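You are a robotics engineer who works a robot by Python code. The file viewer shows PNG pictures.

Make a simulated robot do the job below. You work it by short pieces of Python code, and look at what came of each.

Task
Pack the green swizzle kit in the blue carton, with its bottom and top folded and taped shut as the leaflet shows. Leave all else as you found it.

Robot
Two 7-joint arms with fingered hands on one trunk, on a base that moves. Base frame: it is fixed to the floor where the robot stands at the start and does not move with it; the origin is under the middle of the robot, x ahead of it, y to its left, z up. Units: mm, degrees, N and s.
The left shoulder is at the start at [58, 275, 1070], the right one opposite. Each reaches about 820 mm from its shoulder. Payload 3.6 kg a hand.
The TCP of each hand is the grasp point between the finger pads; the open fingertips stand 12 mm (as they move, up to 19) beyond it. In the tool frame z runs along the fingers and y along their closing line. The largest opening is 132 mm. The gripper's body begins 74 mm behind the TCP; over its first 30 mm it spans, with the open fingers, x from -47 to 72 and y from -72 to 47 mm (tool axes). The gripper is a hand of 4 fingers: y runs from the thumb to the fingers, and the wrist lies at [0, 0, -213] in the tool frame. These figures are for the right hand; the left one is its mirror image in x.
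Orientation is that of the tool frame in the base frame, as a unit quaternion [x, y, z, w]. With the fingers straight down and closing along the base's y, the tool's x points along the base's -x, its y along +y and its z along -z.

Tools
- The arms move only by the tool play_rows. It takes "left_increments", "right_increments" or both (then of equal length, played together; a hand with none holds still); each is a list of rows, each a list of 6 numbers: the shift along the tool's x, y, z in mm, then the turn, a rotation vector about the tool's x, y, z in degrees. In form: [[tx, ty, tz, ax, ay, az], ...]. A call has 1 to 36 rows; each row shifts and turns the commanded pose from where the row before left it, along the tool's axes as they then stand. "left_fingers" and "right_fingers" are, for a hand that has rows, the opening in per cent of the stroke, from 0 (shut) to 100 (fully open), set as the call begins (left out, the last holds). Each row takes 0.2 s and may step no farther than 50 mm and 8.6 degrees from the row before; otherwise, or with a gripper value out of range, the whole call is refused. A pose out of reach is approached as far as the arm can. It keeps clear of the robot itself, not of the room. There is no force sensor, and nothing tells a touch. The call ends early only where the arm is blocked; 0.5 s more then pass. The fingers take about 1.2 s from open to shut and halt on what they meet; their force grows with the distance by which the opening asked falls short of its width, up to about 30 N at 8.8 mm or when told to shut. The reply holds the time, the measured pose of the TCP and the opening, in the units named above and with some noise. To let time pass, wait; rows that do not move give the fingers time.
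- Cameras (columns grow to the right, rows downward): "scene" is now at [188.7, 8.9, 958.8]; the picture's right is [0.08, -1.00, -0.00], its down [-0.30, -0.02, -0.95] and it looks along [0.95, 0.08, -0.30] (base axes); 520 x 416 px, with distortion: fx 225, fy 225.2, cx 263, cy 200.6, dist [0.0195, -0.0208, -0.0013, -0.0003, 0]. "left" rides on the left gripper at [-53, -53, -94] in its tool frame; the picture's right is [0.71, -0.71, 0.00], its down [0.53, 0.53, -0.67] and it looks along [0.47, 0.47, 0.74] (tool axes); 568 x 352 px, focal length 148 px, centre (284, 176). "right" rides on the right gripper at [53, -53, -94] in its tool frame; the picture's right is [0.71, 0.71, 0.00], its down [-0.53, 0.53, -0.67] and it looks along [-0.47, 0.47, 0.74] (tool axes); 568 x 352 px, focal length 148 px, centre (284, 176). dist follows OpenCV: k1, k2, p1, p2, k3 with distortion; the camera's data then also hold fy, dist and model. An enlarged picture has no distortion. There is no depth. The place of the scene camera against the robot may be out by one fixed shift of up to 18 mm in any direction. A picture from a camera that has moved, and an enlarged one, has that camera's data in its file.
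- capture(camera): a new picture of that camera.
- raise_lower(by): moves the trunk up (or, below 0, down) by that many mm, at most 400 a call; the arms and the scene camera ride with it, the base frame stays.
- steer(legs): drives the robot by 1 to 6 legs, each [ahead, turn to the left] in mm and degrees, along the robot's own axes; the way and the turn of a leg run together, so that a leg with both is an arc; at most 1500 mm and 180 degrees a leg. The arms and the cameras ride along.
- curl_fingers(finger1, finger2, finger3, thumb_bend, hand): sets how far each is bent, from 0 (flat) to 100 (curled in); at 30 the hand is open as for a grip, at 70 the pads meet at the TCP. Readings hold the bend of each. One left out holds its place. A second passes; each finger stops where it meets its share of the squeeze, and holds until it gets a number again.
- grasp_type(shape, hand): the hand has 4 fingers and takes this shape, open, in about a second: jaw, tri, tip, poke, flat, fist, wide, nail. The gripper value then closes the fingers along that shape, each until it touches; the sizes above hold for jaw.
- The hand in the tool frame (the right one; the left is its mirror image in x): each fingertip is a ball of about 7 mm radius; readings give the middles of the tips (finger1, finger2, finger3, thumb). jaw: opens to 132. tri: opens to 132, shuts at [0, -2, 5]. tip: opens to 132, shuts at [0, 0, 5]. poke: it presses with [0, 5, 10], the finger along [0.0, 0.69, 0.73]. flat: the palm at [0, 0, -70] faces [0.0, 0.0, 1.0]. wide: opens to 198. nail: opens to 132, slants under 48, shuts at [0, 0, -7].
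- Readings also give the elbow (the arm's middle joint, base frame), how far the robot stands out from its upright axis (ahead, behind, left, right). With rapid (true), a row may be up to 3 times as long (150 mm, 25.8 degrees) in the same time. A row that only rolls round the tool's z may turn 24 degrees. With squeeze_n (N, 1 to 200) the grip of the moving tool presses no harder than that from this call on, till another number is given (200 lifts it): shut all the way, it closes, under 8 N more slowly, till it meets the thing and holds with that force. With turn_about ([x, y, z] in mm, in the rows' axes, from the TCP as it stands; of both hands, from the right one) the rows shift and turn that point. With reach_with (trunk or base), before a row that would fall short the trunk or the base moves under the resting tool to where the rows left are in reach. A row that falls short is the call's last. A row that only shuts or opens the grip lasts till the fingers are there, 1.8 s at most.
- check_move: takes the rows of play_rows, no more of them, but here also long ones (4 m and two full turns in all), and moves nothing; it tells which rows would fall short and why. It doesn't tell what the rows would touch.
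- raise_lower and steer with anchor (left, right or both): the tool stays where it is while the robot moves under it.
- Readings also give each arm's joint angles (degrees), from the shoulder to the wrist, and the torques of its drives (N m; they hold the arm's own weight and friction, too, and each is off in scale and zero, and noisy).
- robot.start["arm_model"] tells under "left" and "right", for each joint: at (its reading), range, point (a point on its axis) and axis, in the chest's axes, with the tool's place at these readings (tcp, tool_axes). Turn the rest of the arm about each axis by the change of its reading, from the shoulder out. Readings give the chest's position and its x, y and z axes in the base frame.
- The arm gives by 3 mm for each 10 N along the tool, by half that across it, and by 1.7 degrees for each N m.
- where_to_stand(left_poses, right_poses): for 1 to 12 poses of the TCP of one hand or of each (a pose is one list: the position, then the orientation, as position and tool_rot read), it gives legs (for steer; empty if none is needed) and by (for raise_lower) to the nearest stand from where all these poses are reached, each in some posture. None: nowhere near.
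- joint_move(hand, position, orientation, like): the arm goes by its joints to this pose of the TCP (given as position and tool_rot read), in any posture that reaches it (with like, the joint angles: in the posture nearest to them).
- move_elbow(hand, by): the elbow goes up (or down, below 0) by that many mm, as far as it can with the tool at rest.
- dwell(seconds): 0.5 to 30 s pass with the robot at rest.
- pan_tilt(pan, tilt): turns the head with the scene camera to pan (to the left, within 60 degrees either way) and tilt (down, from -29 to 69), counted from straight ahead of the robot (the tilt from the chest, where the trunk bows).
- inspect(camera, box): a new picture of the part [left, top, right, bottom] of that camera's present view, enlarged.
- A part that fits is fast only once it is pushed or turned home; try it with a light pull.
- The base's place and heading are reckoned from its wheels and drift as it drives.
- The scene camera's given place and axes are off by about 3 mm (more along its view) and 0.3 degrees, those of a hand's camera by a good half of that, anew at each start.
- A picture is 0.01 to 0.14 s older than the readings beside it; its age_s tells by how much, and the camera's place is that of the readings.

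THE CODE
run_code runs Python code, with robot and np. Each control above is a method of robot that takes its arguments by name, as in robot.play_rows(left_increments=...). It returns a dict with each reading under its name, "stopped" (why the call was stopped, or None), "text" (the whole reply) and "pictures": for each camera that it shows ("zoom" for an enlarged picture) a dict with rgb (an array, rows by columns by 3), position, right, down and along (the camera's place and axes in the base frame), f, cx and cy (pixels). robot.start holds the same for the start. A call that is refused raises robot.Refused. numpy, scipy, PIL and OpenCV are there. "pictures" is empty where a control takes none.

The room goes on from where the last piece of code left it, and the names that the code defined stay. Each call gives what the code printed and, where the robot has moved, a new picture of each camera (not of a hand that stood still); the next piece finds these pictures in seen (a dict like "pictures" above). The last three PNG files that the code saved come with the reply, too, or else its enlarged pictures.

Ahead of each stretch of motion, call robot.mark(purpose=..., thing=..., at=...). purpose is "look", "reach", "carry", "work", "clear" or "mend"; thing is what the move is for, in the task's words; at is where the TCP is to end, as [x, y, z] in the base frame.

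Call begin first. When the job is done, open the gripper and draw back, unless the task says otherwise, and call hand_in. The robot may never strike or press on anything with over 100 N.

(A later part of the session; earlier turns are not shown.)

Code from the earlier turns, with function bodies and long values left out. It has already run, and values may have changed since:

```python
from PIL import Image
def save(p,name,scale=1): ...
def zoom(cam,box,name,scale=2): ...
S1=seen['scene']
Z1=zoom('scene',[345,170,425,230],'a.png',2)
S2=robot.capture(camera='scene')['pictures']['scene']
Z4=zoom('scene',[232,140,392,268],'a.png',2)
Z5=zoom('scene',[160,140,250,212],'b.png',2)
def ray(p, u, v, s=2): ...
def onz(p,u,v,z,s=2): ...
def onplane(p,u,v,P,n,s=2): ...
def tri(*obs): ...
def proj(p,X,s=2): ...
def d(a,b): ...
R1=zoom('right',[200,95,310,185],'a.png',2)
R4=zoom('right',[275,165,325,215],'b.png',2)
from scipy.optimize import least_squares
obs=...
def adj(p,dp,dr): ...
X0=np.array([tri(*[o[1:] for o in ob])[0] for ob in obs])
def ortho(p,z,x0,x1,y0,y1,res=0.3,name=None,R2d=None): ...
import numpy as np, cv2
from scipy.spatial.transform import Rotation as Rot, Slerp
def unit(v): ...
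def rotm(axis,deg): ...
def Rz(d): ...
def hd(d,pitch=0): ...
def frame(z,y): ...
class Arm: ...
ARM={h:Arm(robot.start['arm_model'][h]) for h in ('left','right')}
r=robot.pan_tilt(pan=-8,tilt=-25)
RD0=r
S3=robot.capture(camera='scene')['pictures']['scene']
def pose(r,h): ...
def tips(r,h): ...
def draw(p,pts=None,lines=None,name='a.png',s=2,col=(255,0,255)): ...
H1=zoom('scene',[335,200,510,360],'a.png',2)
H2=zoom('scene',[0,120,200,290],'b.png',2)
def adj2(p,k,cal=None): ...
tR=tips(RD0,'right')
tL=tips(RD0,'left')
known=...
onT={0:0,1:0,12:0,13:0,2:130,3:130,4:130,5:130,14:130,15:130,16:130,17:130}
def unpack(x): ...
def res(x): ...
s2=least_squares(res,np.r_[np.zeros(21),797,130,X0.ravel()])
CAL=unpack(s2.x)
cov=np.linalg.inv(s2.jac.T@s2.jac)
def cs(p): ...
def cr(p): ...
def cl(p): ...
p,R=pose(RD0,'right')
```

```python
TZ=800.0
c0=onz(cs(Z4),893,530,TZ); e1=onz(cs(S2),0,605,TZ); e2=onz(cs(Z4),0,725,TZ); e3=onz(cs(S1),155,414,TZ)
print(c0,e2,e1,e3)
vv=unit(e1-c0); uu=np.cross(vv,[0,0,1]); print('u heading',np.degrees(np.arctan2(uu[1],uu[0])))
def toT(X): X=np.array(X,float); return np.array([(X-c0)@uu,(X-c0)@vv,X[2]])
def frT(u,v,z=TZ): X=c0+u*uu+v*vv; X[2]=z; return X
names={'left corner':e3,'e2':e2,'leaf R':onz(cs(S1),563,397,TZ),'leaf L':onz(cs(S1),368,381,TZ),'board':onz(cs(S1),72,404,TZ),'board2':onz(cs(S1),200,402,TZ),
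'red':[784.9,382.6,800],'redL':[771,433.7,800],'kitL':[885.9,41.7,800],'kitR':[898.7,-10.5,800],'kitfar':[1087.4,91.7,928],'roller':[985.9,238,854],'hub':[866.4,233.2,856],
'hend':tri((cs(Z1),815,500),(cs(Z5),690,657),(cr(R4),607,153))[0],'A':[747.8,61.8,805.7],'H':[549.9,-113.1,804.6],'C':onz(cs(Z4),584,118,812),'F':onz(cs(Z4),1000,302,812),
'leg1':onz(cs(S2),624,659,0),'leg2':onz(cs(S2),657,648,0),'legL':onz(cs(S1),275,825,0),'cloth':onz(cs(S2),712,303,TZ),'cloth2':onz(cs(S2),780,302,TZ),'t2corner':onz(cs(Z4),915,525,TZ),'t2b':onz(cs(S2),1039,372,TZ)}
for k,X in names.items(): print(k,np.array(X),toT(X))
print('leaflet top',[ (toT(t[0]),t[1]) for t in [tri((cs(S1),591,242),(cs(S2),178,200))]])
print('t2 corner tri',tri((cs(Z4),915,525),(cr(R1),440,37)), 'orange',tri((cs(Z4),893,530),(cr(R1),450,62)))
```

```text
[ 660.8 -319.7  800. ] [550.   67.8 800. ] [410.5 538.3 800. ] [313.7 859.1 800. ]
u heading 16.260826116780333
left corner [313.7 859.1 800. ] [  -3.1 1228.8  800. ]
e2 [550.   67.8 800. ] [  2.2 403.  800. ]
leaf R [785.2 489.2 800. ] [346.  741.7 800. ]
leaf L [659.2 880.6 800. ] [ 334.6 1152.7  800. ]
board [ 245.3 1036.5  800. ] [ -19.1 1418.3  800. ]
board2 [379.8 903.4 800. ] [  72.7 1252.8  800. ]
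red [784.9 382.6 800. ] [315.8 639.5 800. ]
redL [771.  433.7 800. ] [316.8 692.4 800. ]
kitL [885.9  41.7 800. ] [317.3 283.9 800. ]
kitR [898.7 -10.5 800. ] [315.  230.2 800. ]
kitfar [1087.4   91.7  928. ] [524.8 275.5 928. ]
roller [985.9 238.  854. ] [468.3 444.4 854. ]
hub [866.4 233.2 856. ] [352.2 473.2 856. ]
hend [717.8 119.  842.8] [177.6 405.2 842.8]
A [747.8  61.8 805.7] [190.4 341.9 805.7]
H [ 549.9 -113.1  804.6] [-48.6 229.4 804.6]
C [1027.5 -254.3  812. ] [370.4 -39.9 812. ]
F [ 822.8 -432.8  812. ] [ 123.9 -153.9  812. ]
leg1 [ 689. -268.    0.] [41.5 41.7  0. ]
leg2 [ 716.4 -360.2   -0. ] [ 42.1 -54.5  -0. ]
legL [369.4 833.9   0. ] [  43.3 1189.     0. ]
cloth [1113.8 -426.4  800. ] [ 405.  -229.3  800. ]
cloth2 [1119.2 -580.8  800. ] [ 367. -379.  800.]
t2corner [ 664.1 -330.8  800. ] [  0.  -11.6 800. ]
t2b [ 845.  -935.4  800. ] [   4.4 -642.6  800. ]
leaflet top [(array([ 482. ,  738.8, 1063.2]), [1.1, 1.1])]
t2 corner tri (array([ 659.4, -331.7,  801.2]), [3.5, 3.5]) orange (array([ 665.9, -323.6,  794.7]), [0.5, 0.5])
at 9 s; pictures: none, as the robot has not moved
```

```python
lib2=r'''
Zh=np.array([0,0,1.0])
def interp(P0,P1,n,ease=False):
    (p0,R0),(p1,R1)=P0,P1; w=Rot.from_matrix(R0.T@R1).as_rotvec(); out=[]
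    for i in range(1,n+1):
        t=i/n
        if ease: t=0.5*t+0.5*(3*t*t-2*t**3)
        out.append((p0+(p1-p0)*t,R0@Rot.from_rotvec(w*t).as_matrix()))
    return out
def dist(P0,P1): return np.linalg.norm(P1[0]-P0[0]),np.degrees(np.linalg.norm(Rot.from_matrix(P0[1].T@P1[1]).as_rotvec()))
def nrows(P0,P1,v=35,w=6.5):
    d,a=dist(P0,P1); return max(1,int(np.ceil(max(d/v,a/w))))
def torows(P0,path):
    rows=[];p,R=P0
    for q,S in path:
        rows.append([float(x) for x in np.r_[R.T@(q-p),np.degrees(Rot.from_matrix(R.T@S).as_rotvec())]]); p,R=q,S
    return rows
def segd(a0,a1,b0,b1,n=12):
    A=np.linspace(a0,a1,n); d=b1-b0; t=np.clip((A-b0)@d/max(d@d,1e-9),0,1)
    return np.linalg.norm(A-(b0+t[:,None]*d),axis=1).min()
def caps(hand,q,chest):
    p,R,P,A=ARM[hand].fk(q); P=P+chest; p=p+chest; sx=1 if hand=='right' else -1
    return [('up',P[1],P[3],52),('fore',P[3],P[5],42),('hand',P[5],p-R[:,2]*85,45),('fing',p-R[:,2]*60,p-R[:,2]*30,48),('cam',p+R@[sx*62,-62,-104],p+R@[sx*62,-62,-104],26)]
def clear(ca,cb):
    return min((round(segd(a[1],a[2],b[1],b[2])-a[3]-b[3]),a[0],b[0]) for a in ca for b in cb)
def bodycaps(chest):
    c=np.array(chest,float)
    return [('head',c+[120,0,-95],c+[120,0,-95],85),('pole',c+[0,0,-100],np.array([c[0],c[1],300]),85),('chest',c+[0,-120,0],c+[0,120,0],100)]
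'''
open('lib.py','a').write(lib2); exec(lib2)
GX,GY=210.,-34.   # roller in the grip's gun frame
def gunpose(Pr,T,al,cam=+1):
    a=np.radians(al); gx=-(np.cos(a)*Zh+np.sin(a)*T); gy=-np.cos(a)*T+np.sin(a)*Zh
    return grip_of(Pr-GX*gx-GY*gy,gx,gy,cam),gx,gy
def grip_of(G,gx,gy,cam=+1):
    z=-np.cross(gx,gy); c=gy*cam; o=np.cross(z,c)   # c=(x-y)/sqrt2, o=(x+y)/sqrt2
    x=(c+o)/np.sqrt(2); y=(o-c)/np.sqrt(2)
    return (G,np.array([x,y,z]).T)
def guncaps(Pr,gx,gy):
    return [('ghandle',Pr-295*gx+34*gy,Pr-160*gx+34*gy,20),('groll',Pr-107*gx+61*gy,Pr-107*gx+61*gy,60),('gnose',Pr,Pr-160*gx+34*gy,32)]
def holder(C,T,N,top,t,n,pitch,az,roll=0):
    # az: direction the wrist lies in, from +T toward +N
    d=np.cos(np.radians(az))*T+np.sin(np.radians(az))*N
    z=-(np.cos(np.radians(pitch))*d+np.sin(np.radians(pitch))*Zh)
    up=unit(Zh-z*(Zh@z)); c=up; o=np.cross(z,c)   # left cam dir c=(-x-y)/sqrt2 ; o=(x-y)/sqrt2
    x=(o-c)/np.sqrt(2); y=-(o+c)/np.sqrt(2)
    return (C+t*T+n*N+(top+20)*Zh,np.array([x,y,z]).T@Rz(roll))
def evalL(cx,cy,be,cz,top=988,verbose=False):
    chest=np.array([0,0,cz]);C=np.array([cx,cy,0.]);T=hd(be);N=hd(be-90)
    K=[(-144,-50,0),(-140,8,0),(-30,12,20),(132,12,60),(144,-60,65),(146,-60,25)]
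    q=np.array([40,30,-10,80,-40,20,0.]); worst=[]; 
    qh1,e1,_=ARM['left'].ik(*(lambda P:(P[0]-chest,P[1]))(holder(C,T,N,top,80,0,60,20)),[80,50,-50,70,-60,80,0],it=30)
    qh2,e2,_=ARM['left'].ik(*(lambda P:(P[0]-chest,P[1]))(holder(C,T,N,top,50,65,70,45)),qh1,it=30)
    E=[e1,e2]
    for i,(t,z,al) in enumerate(K):
        Pr=C+t*T+(top+z)*Zh; P,gx,gy=gunpose(Pr,T,al)
        q,e,a=ARM['right'].ik(P[0]-chest,P[1],q,it=30); E.append(e+a)
        cr_=caps('right',q,chest); g=guncaps(Pr,gx,gy); cl_=caps('left',qh1 if i<3 else qh2,chest)
        w=(clear(cr_[1:]+g,bodycaps(chest)),clear(cr_,cl_),clear(g,[c for c in cl_ if c[0]!='fing']))
        worst+=w
        if verbose: print(i,q,round(e,1),w)
    if verbose: print('holder',qh1,e1,qh2,e2)
    return max(E),min(worst),qh1[3],qh2[3]
for cx,cy,be in [(430,0,90),(430,0,105),(450,-30,115),(450,50,110),(470,0,120),(520,-60,130),(400,0,110),(400,-50,100)]:
    print(cx,cy,be,evalL(cx,cy,be,1395))
evalL(450,0,115,1395,verbose=True)
```

```text
430 0 90 (np.float64(253.58855481015817), (-35, 'fing', 'hand'), np.float64(82.07830576279468), np.float64(45.997065695082135))
430 0 105 (np.float64(178.44141616038195), (-2, 'ghandle', 'fore'), np.float64(94.88971530713016), np.float64(63.67506677463282))
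450 -30 115 (np.float64(66.73624186826152), (-2, 'fore', 'pole'), np.float64(95.2422449695293), np.float64(62.90172558314975))
450 50 110 (np.float64(222.14396871731603), (-2, 'ghandle', 'fore'), np.float64(96.05034227246645), np.float64(65.88454245303618))
470 0 120 (np.float64(64.17996306678795), (4, 'fore', 'pole'), np.float64(96.05383042941033), np.float64(64.22264421162387))
520 -60 130 (np.float64(3.303794311867727e-13), (9, 'groll', 'hand'), np.float64(84.38472772291907), np.float64(45.653513733694346))
400 0 110 (np.float64(156.5999973792249), (-13, 'fore', 'pole'), np.float64(105.24801716248624), np.float64(78.34742083952669))
400 -50 100 (np.float64(134.430642958579), (1, 'ghandle', 'fore'), np.float64(94.45179935922319), np.float64(62.55564624903244))
0 [ 26.3  47.  -56.6 109.3 -53.  -34.5 -32.6] 0.0 ((232, 'hand', 'head'), (163, 'fing', 'cam'), (182, 'gnose', 'cam'))
1 [ 31.6  51.6 -56.4 118.1 -38.5 -39.5 -41.9] 0.0 ((208, 'hand', 'head'), (167, 'fing', 'cam'), (166, 'gnose', 'cam'))
2 [ 39.9  25.8 -72.3 119.2 -40.3 -66.8 -75. ] 0.0 ((50, 'hand', 'head'), (11, 'fing', 'cam'), (10, 'gnose', 'cam'))
3 [  43.9  -21.   -93.    66.9  -48.9  -81.1 -103.2] 42.7 ((26, 'fore', 'head'), (74, 'fing', 'fore'), (44, 'groll', 'hand'))
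4 [  34.6  -21.   -99.5   50.4  -54.2  -72.2 -100.5] 96.4 ((26, 'fore', 'pole'), (113, 'fing', 'fing'), (73, 'groll', 'hand'))
5 [ 34.2  -8.2 -83.6  84.9 -57.1 -70.8 -73.4] 0.0 ((47, 'fore', 'head'), (66, 'fing', 'fore'), (9, 'groll', 'hand'))
holder [  50.9   40.1  -71.4   97.4 -106.7   51.2  -68.5] 8.038873388460929e-14 [  64.8   27.1  -76.3   66.5  -87.1   64.4 -109.4] 1.0247593068766006e-13
at 9 s; pictures: none, as the robot has not moved
```

```python
import time,os
print(os.cpu_count())
def selfmotion(hand,p,R,q,step=8,nmax=25):
    A_=ARM[hand]; out=[np.array(q)]; lo=A_.rng[:,0]+2; hi=A_.rng[:,1]-2
    for sg in (1,-1):
        qq=np.array(q); prev=None
        for k in range(nmax):
            pc,Rc,P,A=A_.fk(qq); J=np.vstack([np.cross(A,pc-P).T,A.T*200]); n=np.linalg.svd(J)[2][-1]
            n=n*sg*np.sign(n[2] if abs(n[2])>1e-3 else 1) if prev is None else n*np.sign(n@prev)
            prev=n; qq=qq+n*step*1.5
            for _ in range(2):
                pc,Rc,P,A=A_.fk(qq); e=np.r_[p-pc,Rot.from_matrix(R@Rc.T).as_rotvec()*200]; J=np.vstack([np.cross(A,pc-P).T,A.T*200])
                qq=qq+np.degrees(J.T@np.linalg.solve(J@J.T+np.eye(6)*10,e))
            if (qq<lo).any() or (qq>hi).any(): break
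            out.append(qq.copy())
    return out
def evalL(cx,cy,be,cz,top=988,verbose=False,H1=(85,0,55,20),H2=(60,68,60,60)):
    chest=np.array([0,0,cz]);C=np.array([cx,cy,0.]);T=hd(be);N=hd(be-90)
    K=[(-144,-50,0),(-140,8,0),(-50,12,15),(132,12,55),(144,-60,60),(146,-60,25)]
    q=np.array([40,30,-10,80,-40,20,0.]); worst=[]; body=bodycaps(chest)
    P1=holder(C,T,N,top,*H1);P2=holder(C,T,N,top,*H2)
    qh1,e1,_=ARM['left'].ik(P1[0]-chest,P1[1],[80,50,-50,70,-60,80,0],it=20)
    qh2,e2,_=ARM['left'].ik(P2[0]-chest,P2[1],qh1,it=20)
    if max(e1,e2)>1: return None
    st=[]
    for i,(t,z,al) in enumerate(K):
        Pr=C+t*T+(top+z)*Zh; P,gx,gy=gunpose(Pr,T,al)
        q,e,a=ARM['right'].ik(P[0]-chest,P[1],q,it=20)
        if e+a>1: return None
        st.append((q,caps('right',q,chest),guncaps(Pr,gx,gy)))
    res=[]
    for Pq,qh,idx in ((P1,qh1,[0,1,2]),(P2,qh2,[3,4,5])):
        best=max(((min(min(clear(st[i][1],cl_),clear(st[i][2],[c for c in cl_ if c[0] not in('fing','cam')])) for i in idx),k) for k,cl_ in enumerate(caps('left',qq,chest) for qq in selfmotion('left',Pq[0]-chest,Pq[1],qh,step=14,nmax=6))))
        res.append(best[0])
    res.append(min(clear(s_[1][1:]+s_[2],body) for s_ in st))
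    if verbose:
        for s_ in st: print(s_[0])
        print(qh1,qh2)
    return res,round(min([s_[0][3] for s_ in st]+[qh1[3],qh2[3]])),round(min(s_[0][1] for s_ in st))
t0=time.time()
for be in (100,112,124,136):
  for cx in (420,470,520):
    for cy in (-60,-130,-200):
        o=evalL(cx,cy,be,1380)
        if o: print(be,cx,cy,o)
print(time.time()-t0)
```

```text
2
112 420 -60 ([(52, 'fing', 'cam'), (17, 'groll', 'hand'), (-13, 'fore', 'pole')], 56, -21)
112 420 -130 ([(51, 'fing', 'cam'), (17, 'groll', 'hand'), (-14, 'fore', 'pole')], 41, -7)
112 470 -60 ([(51, 'fing', 'cam'), (7, 'ghandle', 'fore'), (20, 'fore', 'head')], 21, -21)
124 420 -60 ([(51, 'fing', 'cam'), (17, 'groll', 'hand'), (-40, 'fore', 'pole')], 72, -8)
124 420 -130 ([(51, 'fing', 'cam'), (17, 'groll', 'hand'), (-59, 'hand', 'pole')], 62, 5)
124 420 -200 ([(51, 'fing', 'cam'), (17, 'groll', 'hand'), (-35, 'hand', 'pole')], 45, 18)
124 470 -60 ([(51, 'fing', 'cam'), (17, 'groll', 'hand'), (8, 'fore', 'pole')], 53, -8)
124 470 -130 ([(51, 'fing', 'cam'), (17, 'groll', 'hand'), (-9, 'hand', 'pole')], 38, 6)
136 420 -60 ([(51, 'fing', 'cam'), (17, 'groll', 'hand'), (-80, 'hand', 'pole')], 85, 4)
136 420 -130 ([(51, 'fing', 'cam'), (17, 'groll', 'hand'), (-46, 'hand', 'pole')], 77, 18)
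136 420 -200 ([(51, 'fing', 'cam'), (17, 'groll', 'hand'), (2, 'hand', 'pole')], 64, 28)
136 470 -60 ([(51, 'fing', 'cam'), (17, 'groll', 'hand'), (-30, 'hand', 'pole')], 70, 5)
136 470 -130 ([(51, 'fing', 'cam'), (17, 'groll', 'hand'), (-9, 'hand', 'pole')], 60, 19)
136 470 -200 ([(51, 'fing', 'cam'), (17, 'groll', 'hand'), (33, 'ghandle', 'head')], 43, 33)
136 520 -60 ([(51, 'fing', 'cam'), (17, 'groll', 'hand'), (15, 'hand', 'head')], 50, 6)
136 520 -130 ([(51, 'fing', 'cam'), (17, 'groll', 'hand'), (35, 'hand', 'pole')], 34, 19)
5.263608694076538
at 9 s; pictures: none, as the robot has not moved
```

```python
def chk(hand,P0,poses,show=True):
    rows=torows(P0,poses)
    try:
        o=robot.check_move(**{hand+'_increments':rows})
    except robot.Refused as e:
        print('refused',e); return None
    if show: print(o['text'])
    return o
def tapeK(cx,cy,be,top=988,cam=1):
    C=np.array([cx,cy,0.]);T=hd(be)
    K=[(-144,-50,0),(-140,8,0),(-50,12,15),(132,12,55),(144,-60,60),(146,-60,25)]
    return [gunpose(C+t*T+(top+z)*Zh,T,al,cam)[0] for t,z,al in K]
PR=pose(RD0,'right');PL=pose(RD0,'left')
pick=grip_of(np.array([470,-290,1100.]),hd(16),hd(106),1)
mid=interp(PR,pick,2)
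Ks=tapeK(510,-90,130)
o=chk('right',PR,mid+Ks); print(o.keys())
pick=grip_of(np.array([470,-290,1100.]),hd(16),hd(106),-1)
Ks=tapeK(510,-90,130,cam=-1)
o=chk('right',PR,interp(PR,pick,2)+Ks)
```

```text
right hand would fall short: row 1, 2, 3, 4, 5, 6 (row 1: joint 3, 7 at its end (1 is at the shoulder); short by 10.0 mm and 5.0 degrees; another posture of the arm reaches the last pose; with reach_with the robot looks for a place from which the rows are in reach)
right fingertips at the last pose, as now bent (base frame): [[425.0, 17.0, 1112.0], [366.0, 88.0, 1069.0], [338.0, 121.0, 1161.0], [398.0, 50.0, 1205.0]]
dict_keys(['stopped', 'text', 'right hand would fall short', 'right fingertips at the last pose, as now bent (base frame)', 'pictures'])
every row is in reach
right fingertips at the last pose, as now bent (base frame): [[338.0, 121.0, 1161.0], [397.0, 50.0, 1204.0], [425.0, 17.0, 1112.0], [366.0, 88.0, 1068.0]]
at 9 s; pictures: scene
```

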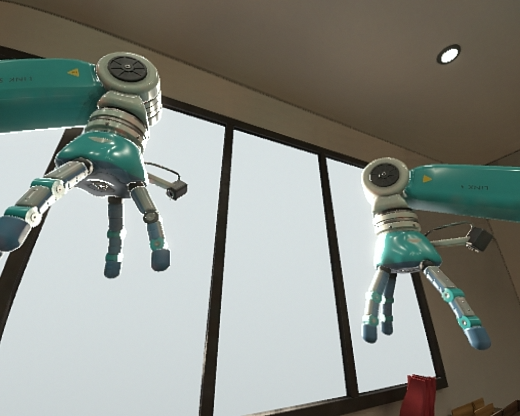

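```python
def pre(cam):
    hs=[-164+45*k for k in range(0,5)] if cam==1 else [16]
    # cam=+1: camera heading goes 225 -> 106 the long way (through 286, 16)
    if cam==1: hs=[16+180,16+270,16]
    return [grip_of(np.array([470,-290,1100.]),hd(h),hd(h+90),cam) for h in hs]
t0=time.time()
for be in (105,115,125,135):
  for cx,cy in [(420,-60),(420,-140),(470,-60),(470,-140),(520,-60),(520,-140)]:
    Ks=tapeK(cx,cy,be,cam=1)
    o=chk('right',PR,pre(1)+Ks,show=False)
    print(be,cx,cy,o['text'].split('\n')[0][:150] if o else None)
print(time.time()-t0)
```

```text
105 420 -60 right hand would fall short: row 4, 5, 6, 7, 8, 9 (row 4: joint 3, 5 at its end (1 is at the shoulder); short by 15.0 mm and 40.0 degrees; another pos
105 420 -140 right hand would fall short: row 4, 5, 6, 7, 8, 9 (row 4: joint 3, 5 at its end (1 is at the shoulder); short by 16.0 mm and 53.0 degrees; another pos
105 470 -60 right hand would fall short: row 4, 5, 6, 7, 8, 9 (row 4: joint 3, 5 at its end (1 is at the shoulder); short by 19.0 mm and 41.0 degrees; another pos
105 470 -140 right hand would fall short: row 4, 5, 6, 7, 8, 9 (row 4: joint 3, 5 at its end (1 is at the shoulder); short by 21.0 mm and 53.0 degrees; another pos
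105 520 -60 right hand would fall short: row 4, 5, 6, 7, 8, 9 (row 4: joint 3, 5 at its end (1 is at the shoulder); short by 27.0 mm and 41.0 degrees; another pos
105 520 -140 right hand would fall short: row 4, 5, 6, 7, 8, 9 (row 4: joint 3, 5 at its end (1 is at the shoulder); short by 31.0 mm and 52.0 degrees; another pos
115 420 -60 right hand would fall short: row 7, 8, 9 (row 7: the arm would meet the robot's body; short by 53.0 mm and 7.0 degrees; another posture of the arm rea
115 420 -140 every row is in reach
115 470 -60 right hand would fall short: row 7, 8, 9 (row 7: the arm would meet the robot's body; short by 44.0 mm and 6.0 degrees; another posture of the arm rea
115 470 -140 every row is in reach
115 520 -60 right hand would fall short: row 7, 8, 9 (row 7: the arm would meet the robot's body; short by 20.0 mm and 2.0 degrees; another posture of the arm rea
115 520 -140 every row is in reach
125 420 -60 right hand would fall short: row 8 (row 8: the arm would meet the robot's body; short by 54.0 mm and 3.0 degrees; another posture of the arm reaches t
125 420 -140 right hand would fall short: row 8, 9 (row 8: the arm would meet the robot's body; short by 88.0 mm and 5.0 degrees; another posture of the arm reache
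125 470 -60 every row is in reach
125 470 -140 every row is in reach
125 520 -60 every row is in reach
125 520 -140 every row is in reach
135 420 -60 right hand would fall short: row 7, 8, 9 (row 7: the arm would meet the robot's body; short by 25.0 mm and 3.0 degrees; another posture of the arm rea
135 420 -140 right hand would fall short: row 7, 8 (row 7: the arm would meet the robot's body; short by 7.0 mm and 1.0 degrees; another posture of the arm reaches
135 470 -60 every row is in reach
135 470 -140 every row is in reach
135 520 -60 every row is in reach
135 520 -140 every row is in reach
50.39504027366638
at 9 s; pictures: scene
```

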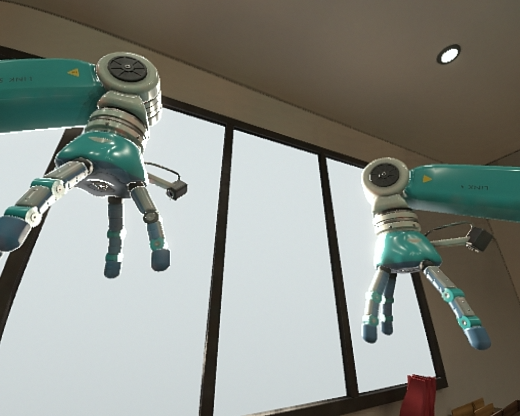

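```python
E=frT(-300,100,0); hE=16.26+10
Bk=E-70*hd(hE)
x0,y0,h0=RD0['robot x, y, heading']
dv=Bk[:2]-[x0,y0]; h1=np.degrees(np.arctan2(dv[1],dv[0]))
legs=[[0,float(h1-h0)],[float(np.linalg.norm(dv)),0],[0,float(hE-h1)],[70,0]]
print(E,legs)
robot.mark(purpose='reach',thing='blue carton',at=[785,-180,1000])
robot.pan_tilt(pan=-3,tilt=48)
r=robot.steer(legs=legs); print(r['text']); RD=r
```

```text
[ 344.8 -307.7    0. ] [[0, -50.6023214312472], [439.13196571162683, 0], [0, 76.5623214312472], [70, 0]]
time: 20.8
left_position: [657.9, -59.1, 1408.2]
left_tool_rot: [-0.226, 0.974, 0.0, -0.002]
left_width: 131.7
left_shape: jaw
left_bend: [30.0, 30.0, 30.0, 30.0]
left_fingertips: [[-72.8, 0.2, 5.3], [0.9, 73.9, 5.2], [72.8, 0.3, 4.6], [-0.3, -72.4, 5.4]]
left_joint angles: [97.9, 43.1, -51.8, 95.5, -71.7, 113.3, -10.6]
left_joint torques: [13.97, 5.89, 4.1, -0.63, -0.03, 0.15, 0.08]
left_elbow: [478.8, 137.6, 1499.9]
right_position: [888.1, -378.0, 1337.3]
right_tool_rot: [-0.224, 0.975, 0.001, -0.002]
right_width: 131.8
right_shape: jaw
right_bend: [30.0, 30.0, 30.0, 30.0]
right_fingertips: [[72.5, -0.3, 5.7], [-0.3, 71.3, 5.2], [-72.5, 0.1, 5.1], [-0.3, -73.4, 5.0]]
right_joint angles: [82.0, 59.8, -50.9, 94.0, -82.1, 110.6, 143.6]
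right_joint torques: [12.22, 5.69, 5.13, -0.4, 0.05, 0.03, 0.04]
right_elbow: [809.7, -634.7, 1448.0]
trunk travel left (down, up): [-665.0, 11.0]
robot x, y, heading: [350.1, -339.6, 26.3]
stands out: [549.0, 260.0, 437.0, 544.0]
chest position: [348.9, -341.5, 1388.3]
chest axes: [[0.8983, 0.4393, -0.0007], [-0.4393, 0.8983, 0.0017], [0.0014, -0.0013, 1.0]]
head pan, tilt: [-3.1, 48.0]
at 21 s; pictures: scene, right, left
```

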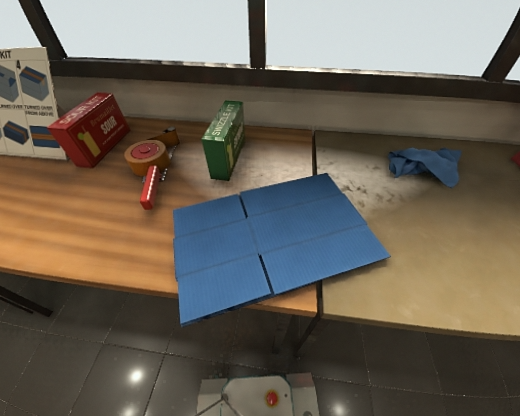

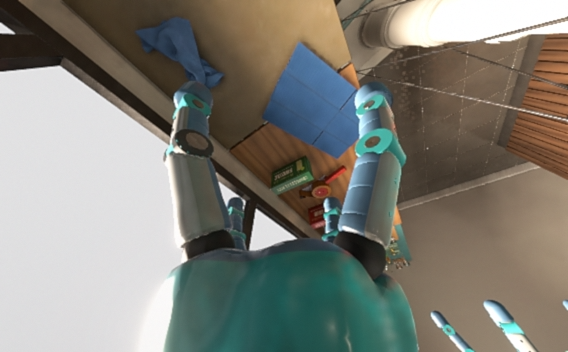

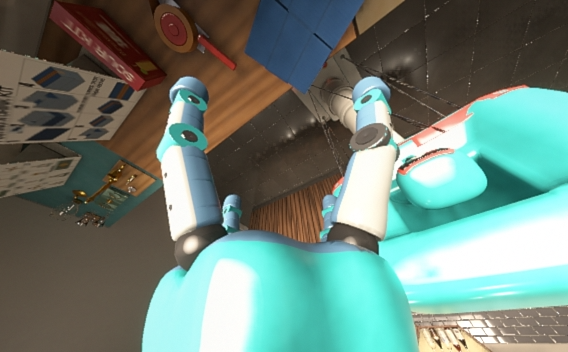

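```python
HEAD=26.3
def zoom(cam,box,name=None,scale=2):
    p=dict(robot.inspect(camera=cam,box=box)['pictures']['zoom']); p['heading']=HEAD; p['cam']=cam[0]
    if name: save(p,name,scale)
    return p
def cap(cam,name=None,scale=2):
    p=dict(robot.capture(camera=cam)['pictures'][cam]); p['heading']=HEAD; p['cam']=cam[0]
    if name: save(p,name,scale)
    return p
def C_(p): return adj2(p,p['cam'])
E1=zoom('scene',[130,150,330,330],'a.png')
E2=zoom('scene',[270,160,410,320],'b.png')
E3=zoom('right',[250,30,380,170],'c.png')
```

```text
at 21 s; pictures: a.png, b.png, c.png
```

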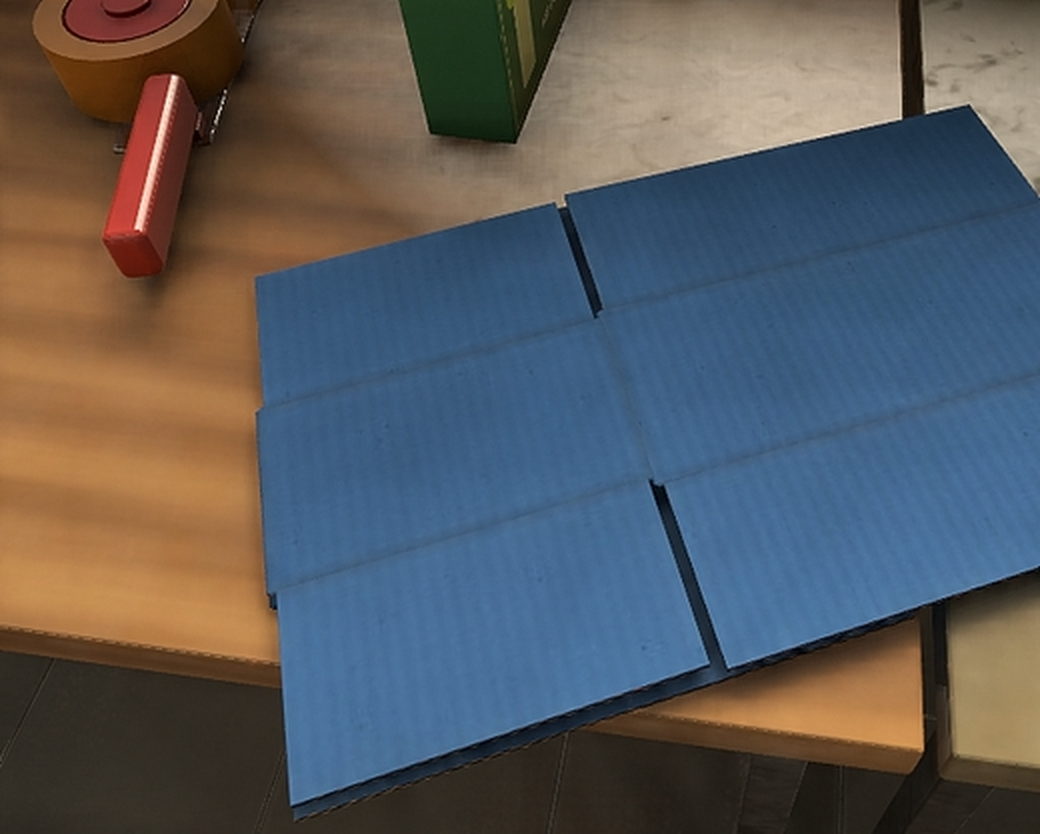

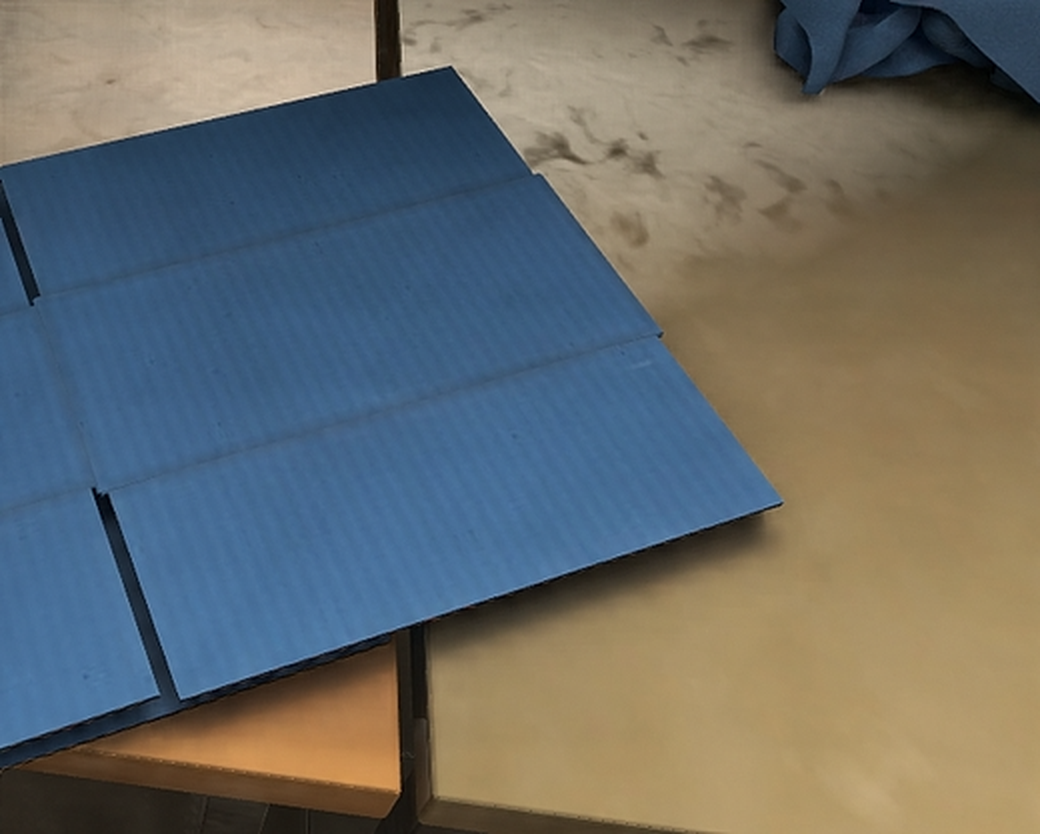

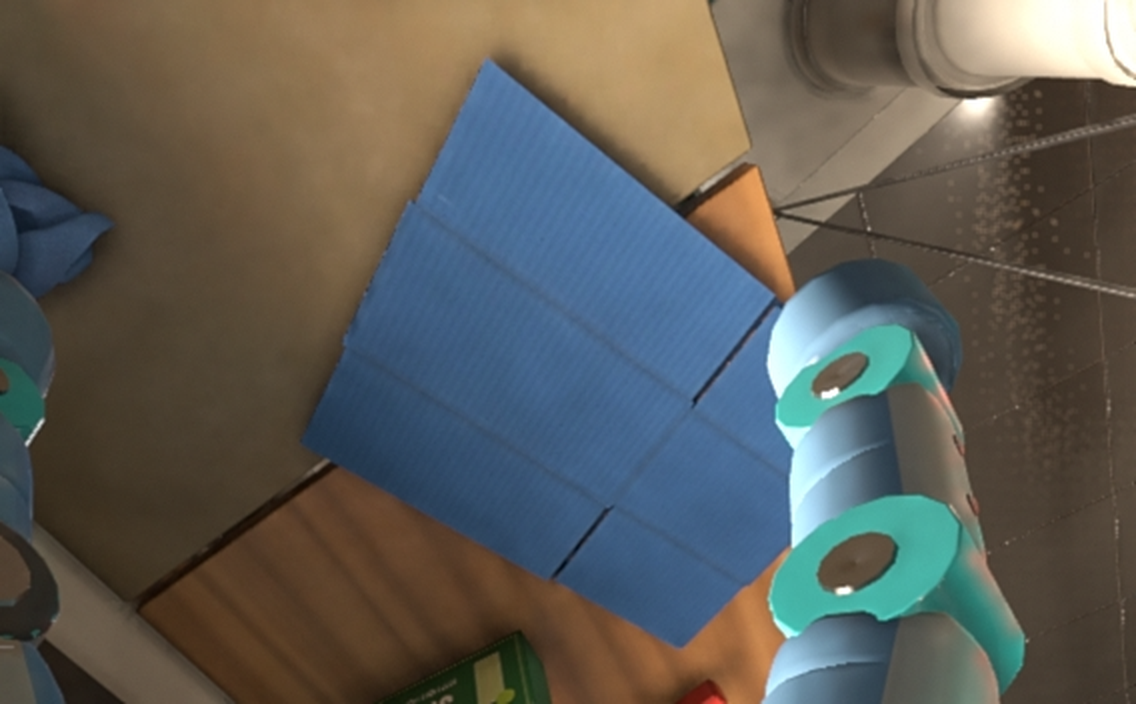

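```python
E4=zoom('left',[220,0,380,100],'a.png')
E5=zoom('scene',[115,95,255,215],'b.png')
E6=zoom('right',[260,145,360,215],'c.png')
```

```text
at 21 s; pictures: a.png, b.png, c.png
```

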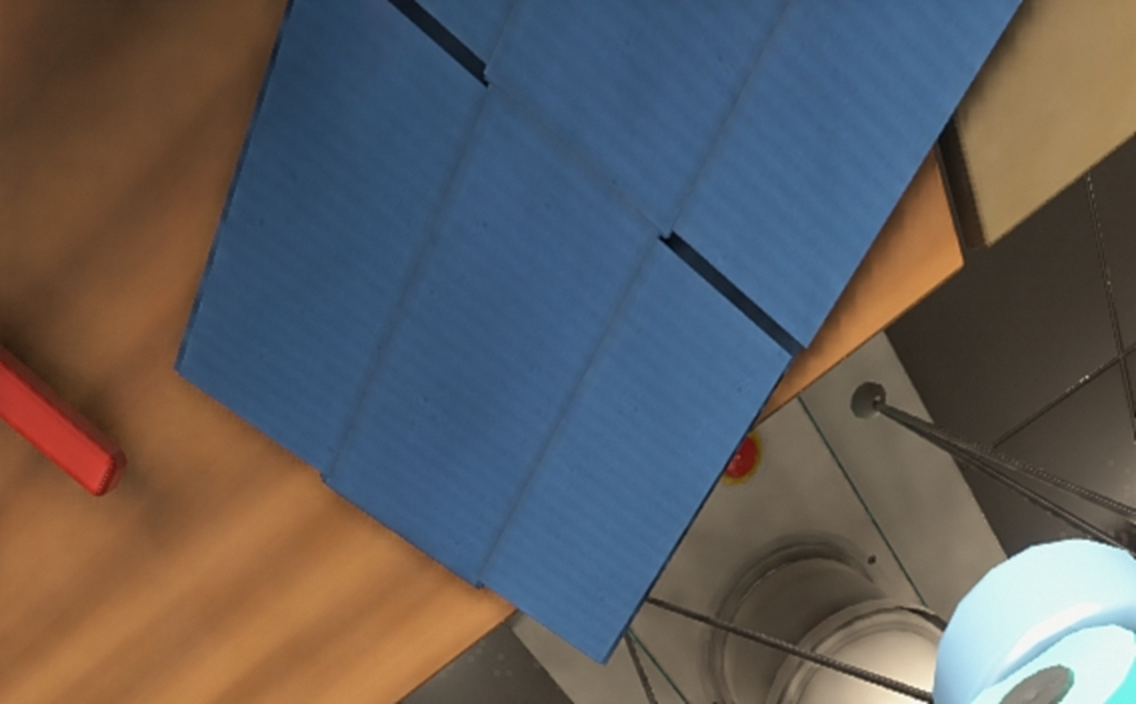

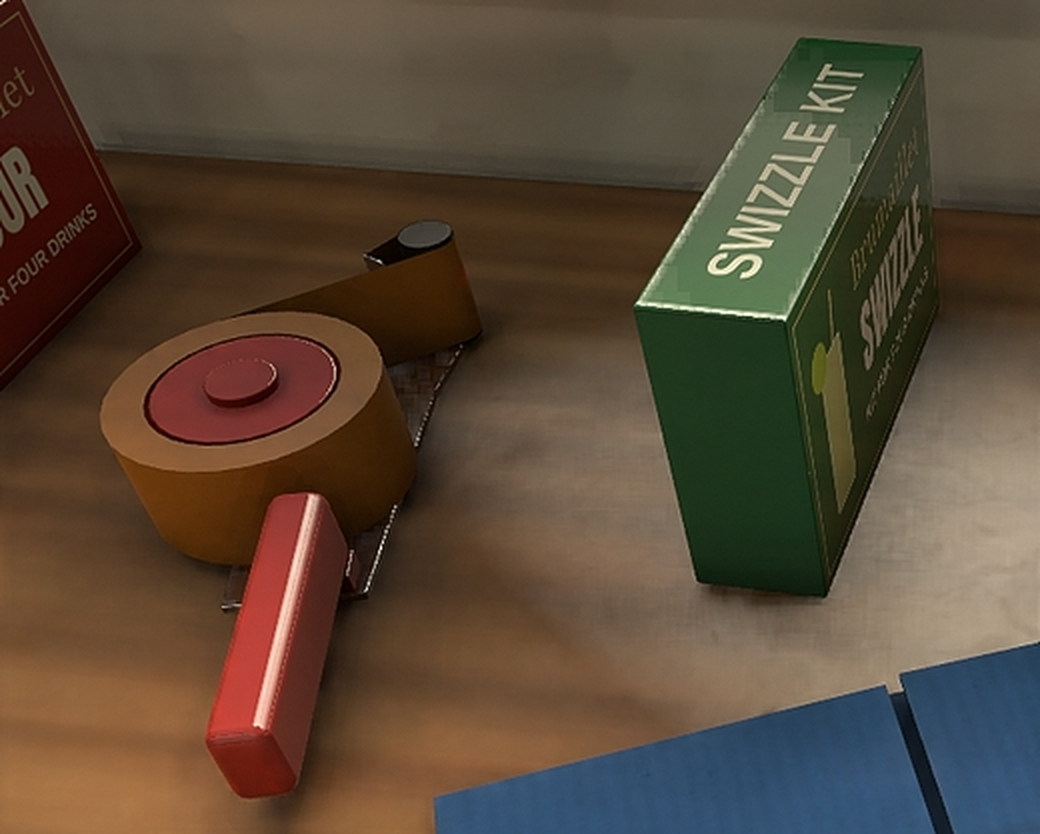

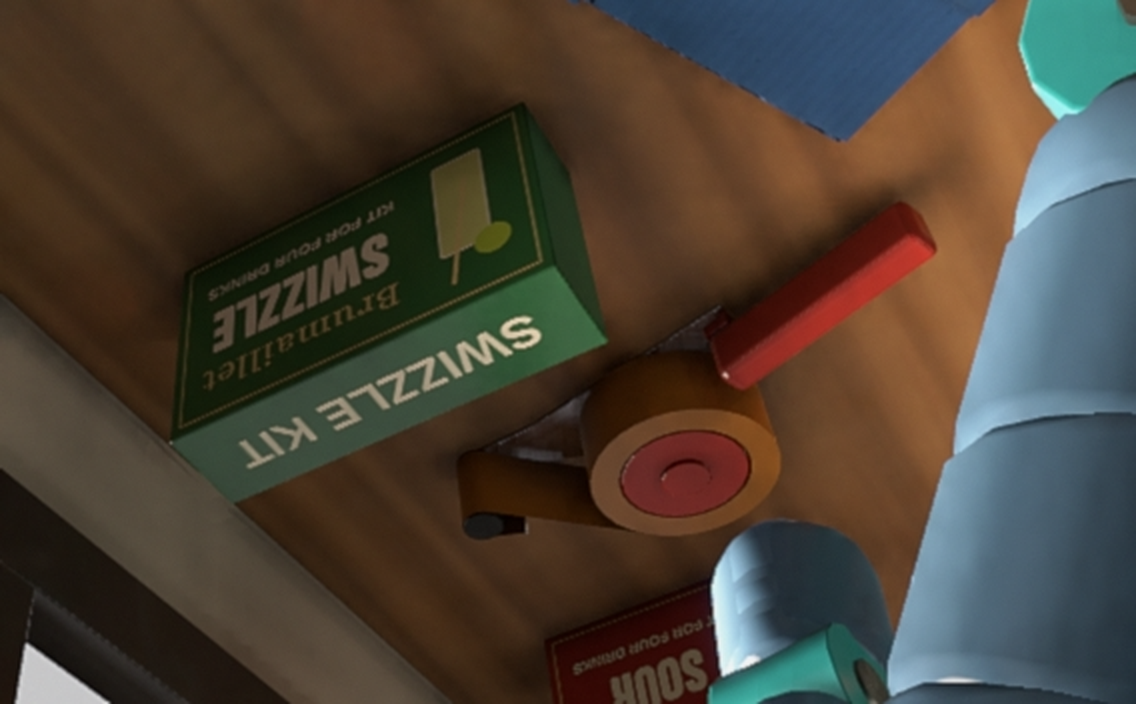

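```python
obsE={
'A':[(E1,256,277),(E3,680,648),(E4,181,366)],
'J':[(E1,257,412),(E4,326,478)],
'I':[(E1,269,594),(E4,477,584)],
'H':[(E1,291,805),(E4,602,661)],
'sFi':[(E1,598,317),(E3,611,507),(E4,489,85)],
'sNi':[(E1,650,481),(E3,695,406),(E4,661,237)],
'G':[(E1,728,668),(E3,775,298),(E4,806,347)],
'B':[(E1,565,194),(E3,552,577)],
'C':[(E2,451,66),(E3,302,441)],
'D':[(E2,540,174),(E3,342,344)],
'E':[(E2,662,333),(E3,408,201)],
'F':[(E2,782,503),(E3,488,57)],
'corner':[(E1,923,748),(E3,757,165),(E4,963,264)],
'k0':[(E5,826,597),(E6,523,103)],
'k1':[(E5,786,320),(E6,556,262)],
'k2':[(E5,635,305),(E6,607,342)],
'k3':[(E5,920,45),(E6,169,442)],
'k4':[(E5,802,37),(E6,233,503)],
'roller':[(E5,425,235),(E6,485,526)],
'hub':[(E5,240,378),(E6,685,477)],
}
onTE={'corner':0,'k0':0,'k1':1,'k2':1,'k3':1,'k4':1}
keysE=list(obsE)
XE0=np.array([tri(*[(C_(p),u,v) for p,u,v in obsE[k]])[0] for k in keysE])
def resAll(x):
    n0=23+X0.size; out=list(res(x[:n0])); c=unpack(x); X=x[n0:].reshape(-1,3)
    for k,Xi in zip(keysE,X):
        for p,u,v in obsE[k]:
            o,d=ray(adj2(p,p['cam'],c),u,v); out+=list(np.cross(Xi-o,d)/0.8)
        if k in onTE: out.append((Xi[2]-x[21]-onTE[k]*x[22])/(0.4 if k!='corner' else 1.5))
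    return np.array(out)
for mode in ('robot','base'):
    for k in obsE:
        for p,u,v in obsE[k]: p['heading']=HEAD if mode=='robot' else 0
    s3=least_squares(resAll,np.r_[s2.x,XE0.ravel()])
    np.set_printoptions(precision=2)
    print(mode,unpack(s3.x),s3.x[21:23],np.sum(s3.fun**2))
    np.set_printoptions(precision=1)
    if mode=='robot': s3r=s3
for k in obsE:
    for p,u,v in obsE[k]: p['heading']=HEAD
PE=dict(zip(keysE,s3r.x[23+X0.size:].reshape(-1,3)))
for k in keysE: print(k,PE[k])
```

```text
robot {'shift': array([  5.08,  -8.76, -11.45]), 's': array([ 1.04,  5.45,  0.13,  0.06,  0.09, -0.03]), 'r': array([-1.01, -1.  ,  0.51, -0.16,  0.11,  0.08]), 'l': array([-2.05, -0.14,  0.38, -0.08, -0.17,  0.03])} [797.59 129.98] 159.75096309165707
base {'shift': array([  7.27, -10.24, -12.76]), 's': array([-0.63,  2.69, -0.96, -0.12,  0.1 , -0.14]), 'r': array([-0.02, -1.53, -1.28, -0.09,  0.09, -0.11]), 'l': array([-1.15,  0.33, -0.34, -0.1 , -0.06,  0.13])} [798.78 129.17] 102.7722340849984
A [747.7  60.4 806.2]
J [680.5   9.3 803.4]
I [607.7 -53.5 806.3]
H [ 545.4 -111.5  806.5]
sFi [ 790.3 -118.7  810.8]
sNi [ 715.1 -181.6  811.8]
G [ 652.4 -242.2  811.8]
B [855.2 -69.2 817.9]
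C [1024.  -258.7  812.3]
D [ 965.  -316.1  808.6]
E [ 888.3 -383.5  806.4]
F [ 817.8 -436.1  808.8]
corner [ 657.7 -323.1  796.8]
k0 [898.2  -9.8 797.8]
k1 [897.3 -12.3 927.8]
k2 [885.6  41.7 927.8]
k3 [1102.8   38.7  927.8]
k4 [1089.4   90.2  927.9]
roller [985.6 235.2 857.7]
hub [865.9 231.5 858.5]
at 21 s; pictures: none, as the robot has not moved
```

```python
HEAD=0
for k in obsE:
    for p,u,v in obsE[k]: p['heading']=0
CAL=unpack(s3.x); TZ=799.0
PE=dict(zip(keysE,s3.x[23+X0.size:].reshape(-1,3)))
for k in keysE: print(k,PE[k],[round(float(np.linalg.norm(proj(C_(p),PE[k])[0]-[u,v])),1) for p,u,v in obsE[k]])
J=onz(C_(E1),257,412,805.5); I=onz(C_(E1),269,594,805.5); D=onz(C_(E2),540,174,811); E_=onz(C_(E2),662,333,811)
print(J,I,D,E_)
V0=(J+I)/2; V2=(D+E_)/2
sv=unit((V2-V0)*[1,1,0]); wv=np.cross(Zh,sv)
print('V0',V0,'V2',V2,'len',np.linalg.norm(V2-V0),'s heading',np.degrees(np.arctan2(sv[1],sv[0])),'H',np.linalg.norm(J-I),np.linalg.norm(D-E_))
for k in ['A','J','I','H','sFi','sNi','G','B','C','D','E','F']:
    print(k,round((PE[k]-V0)@sv,1),round((PE[k]-V0)@wv,1))
print('table2 corner',tri((C_(E1),952,759),(C_(E3),750,148),(C_(E4),985,246)))
print('table2 far',tri((C_(E2),401,75),(C_(E3),322,458)))
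```

```text
A [746.4  58.2 805.1] [2.9, 0.1, 3.6]
J [679.4   7.1 801.6] [2.5, 2.4]
I [606.4 -55.8 804.6] [0.7, 0.5]
H [ 543.8 -114.1  804.9] [1.7, 1.1]
sFi [ 789.3 -121.3  810.3] [1.1, 1.7, 3.8]
sNi [ 714.1 -184.4  811.3] [1.0, 1.2, 1.1]
G [ 651.3 -245.2  811.3] [1.5, 1.1, 0.5]
B [854.  -71.7 817.4] [2.0, 1.2]
C [1023.4 -261.   811.9] [1.0, 0.7]
D [ 964.4 -318.7  808.5] [1.4, 1.0]
E [ 887.7 -386.4  806.6] [0.8, 0.6]
F [ 817.2 -439.2  809.1] [0.4, 0.3]
corner [ 656.8 -326.2  797.2] [2.1, 2.3, 3.3]
k0 [896.3 -13.1 798.8] [2.5, 2.2]
k1 [895.6 -15.  928.1] [2.6, 1.3]
k2 [883.8  38.9 928.1] [2.6, 2.4]
k3 [1100.9   36.3  928.1] [1.7, 1.2]
k4 [1087.3   87.6  928.2] [3.3, 3.2]
roller [983.8 233.1 856.8] [2.7, 1.8]
hub [864.1 229.2 857.7] [0.6, 0.4]
[677.1   5.3 805.5] [606.  -56.1 805.5] [ 961.4 -319.1  811. ] [ 883.6 -385.6  811. ]
V0 [641.5 -25.4 805.5] V2 [ 922.5 -352.3  811. ] len 431.12180273444017 s heading -49.325132911652425 H 93.9598348693616 102.34593911750154
A 5.0 134.1
J 0.0 49.9
I 0.2 -46.5
H 3.6 -131.9
sFi 169.1 49.6
sNi 167.9 -48.6
G 173.1 -135.8
B 173.6 131.0
C 427.6 136.1
D 432.9 53.7
E 434.2 -48.5
F 428.3 -136.4
table2 corner (array([ 659.3, -337.6,  791.9]), [0.2, 0.4, 0.6])
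table2 far (array([1016.2, -238. ,  802.2]), [1.9, 1.9])
at 21 s; pictures: none, as the robot has not moved
```

```python
lib3=r'''
CMD={}
def sync(r,hands=('left','right')):
    global RD; RD=r
    for h in hands: CMD[h]=pose(r,h)
def hR(hand,z,cam):
    z=unit(z); c=np.array(cam,float); c=unit(c-z*(c@z)); o=np.cross(z,c)
    if hand=='right': x=(c+o)/np.sqrt(2); y=(o-c)/np.sqrt(2)
    else: x=(o-c)/np.sqrt(2); y=-(o+c)/np.sqrt(2)
    return np.array([x,y,z]).T
def status(r,hands=('left','right')):
    s='t=%.1f stopped=%s'%(r['time'],r['stopped'])
    for h in hands:
        p,R=pose(r,h); e=p-CMD[h][0]; w=np.degrees(Rot.from_matrix(R@CMD[h][1].T).as_rotvec())
        s+='\n %s p=%s err=%s rot=%s w=%.1f q=%s\n     tq=%s'%(h,p,e,w,r[h+'_width'],np.round(r[h+'_joint angles']),r[h+'_joint torques'])
    print(s)
def play(L=None,R=None,lf=None,rf=None,quiet=False,**kw):
    global RD
    n=max(len(L or []),len(R or []))
    if L: L=list(L)+[L[-1]]*(n-len(L))
    if R: R=list(R)+[R[-1]]*(n-len(R))
    k=int(np.ceil(n/36)); edges=[round(i*n/k) for i in range(k+1)]
    for a,b in zip(edges[:-1],edges[1:]):
        args=dict(kw)
        if L:
            args['left_increments']=torows(CMD['left'],L[a:b])
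            if lf is not None and a==0: args['left_fingers']=float(lf)
        if R:
            args['right_increments']=torows(CMD['right'],R[a:b])
            if rf is not None and a==0: args['right_fingers']=float(rf)
        r=robot.play_rows(**args); RD=r
        if L: CMD['left']=L[b-1]
        if R: CMD['right']=R[b-1]
        if r['stopped'] or 'short' in r['text']:
            print('!!! STOPPED/SHORT'); print(r['text']); status(r); sync(r,[h for h,x in (('left',L),('right',R)) if x]); return r
    if not quiet: status(r,[h for h,x in (('left',L),('right',R)) if x])
    return r
def check(L=None,R=None,m=36):
    args={}; n=max(len(L or []),len(R or []))
    idx=sorted(set(np.round(np.linspace(0,n-1,min(n,m))).astype(int)))
    for h,P in (('left',L),('right',R)):
        if P:
            P=list(P)+[P[-1]]*(n-len(P)); args[h+'_increments']=torows(CMD[h],[P[i] for i in idx])
    t=robot.check_move(**args)['text']; print('\n'.join(l for l in t.split('\n') if 'fingertips' not in l), '(%d rows)'%len(idx)); return 'every row' in t
def spline(P0,ways,v=35,w=6.5,n=None,blend=0.35):
    # smooth path through/near way poses; corners are rounded
    Ps=[P0]+list(ways); seg=[max(dist(a,b)[0]/v,dist(a,b)[1]/w,1e-3) for a,b in zip(Ps[:-1],Ps[1:])]
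    tt=np.r_[0,np.cumsum(seg)]; pos=np.array([p for p,R in Ps]); sl=Slerp(tt,Rot.from_matrix(np.array([R for p,R in Ps])))
    n=n or max(1,int(np.ceil(tt[-1]))); out=[]
    for i in range(1,n+1):
        t=tt[-1]*i/n; h=min(blend*tt[-1]/n*4,t,tt[-1]-t)
        ts=np.clip(np.linspace(t-h,t+h,5),0,tt[-1])
        out.append((np.array([np.interp(ts,tt,pos[:,k]).mean() for k in range(3)]),sl(ts).mean().as_matrix()))
    out[-1]=Ps[-1]
    return out
def both(WL,WR,**kw):
    n=max(len(spline(CMD['left'],WL,**kw)),len(spline(CMD['right'],WR,**kw)))
    return spline(CMD['left'],WL,n=n,**kw),spline(CMD['right'],WR,n=n,**kw)
def sh(P,d): return (P[0]+np.array(d,float),P[1])
def chestT(r=None):
    r=r or RD; return np.array(r['chest position']),np.array(r['chest axes']).T
def follow(hand,path,q=None,chest=None,every=1):
    c,Rc=chest or chestT(); q=np.array(RD[hand+'_joint angles'] if q is None else q); out=[]
    for p,R in path[::every]+[path[-1]]:
        q,e,a=ARM[hand].ik(Rc.T@(p-c),Rc.T@R,q,it=12); out.append((q,e,a))
    return out
'''
open('lib.py','a').write(lib3); exec(lib3)
robot.mark(purpose='reach',thing='blue carton',at=[785,-185,1000])
r=robot.raise_lower(by=-190); sync(r); status(r); print(r['chest position'],r['chest axes'])
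RT=45.; TIPZ=11.
def atip(hand,X,z,cam,a,r_=None,tz=None):
    # pose such that the middle of the upper (a=+1) or lower (a=-1) pair of tips is at X
    R=hR(hand,z,cam); z=R[:,2]; up=unit(Zh-z*(Zh@z))
    return (np.array(X)-z*(tz or TIPZ)-up*a*(r_ or RT)/np.sqrt(2),R)
def pit(d,p): return np.cos(np.radians(p))*d-np.sin(np.radians(p))*Zh
def XY(X,z): return np.array([X[0],X[1],z])
PL0=atip('left',XY(V0-sv*22,TZ+40),pit(sv,32),wv,-1)
PR0=atip('right',XY(V2+sv*22,TZ+40),pit(-sv,35),wv,-1)
WL=[(XY(V0-sv*40,1040),hR('left',pit(sv,60),wv)),PL0]
WR=[(XY(V2+sv*30,1020),hR('right',pit(-sv,65),Rz(-50)@wv)),PR0]
Lp,Rp=both(WL,WR); print(len(Lp)); check(Lp,Rp)
for h,P in (('left',Lp),('right',Rp)): print(h,follow(h,P)[-1])
```

```text
t=23.7 stopped=None
 left p=[ 657.1  -57.4 1218.2] err=[0. 0. 0.] rot=[0. 0. 0.] w=131.7 q=[ 98.  43. -51.  96. -72. 114. -10.]
     tq=[13.6, 5.62, 4.27, -0.59, -0.07, -0.01, 0.05]
 right p=[ 887.1 -376.4 1148.5] err=[0. 0. 0.] rot=[0. 0. 0.] w=131.8 q=[ 84.  61. -53.  95. -81. 109. 144.]
     tq=[11.4, 6.92, 5.16, -0.52, 0.05, 0.06, 0.03]
[351.5, -338.8, 1201.7] [[0.8986, 0.4385, -0.0149], [-0.4386, 0.8987, 0.0], [0.0134, 0.0065, 0.9999]]
25
every row is in reach (25 rows)
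left (array([ 37.3,  66.3, -67.5, 110. , -60.7,  21.3, -21.9]), np.float64(1.8198773652309366e-13), np.float64(1.8237083378467803e-14))
right (array([ 56.7,  43.3, -65. ,  38.3, -43.9,  86.7, -67.9]), np.float64(3.2155493553843715e-13), np.float64(2.252422489086372e-14))
at 24 s; pictures: scene, right, left
```

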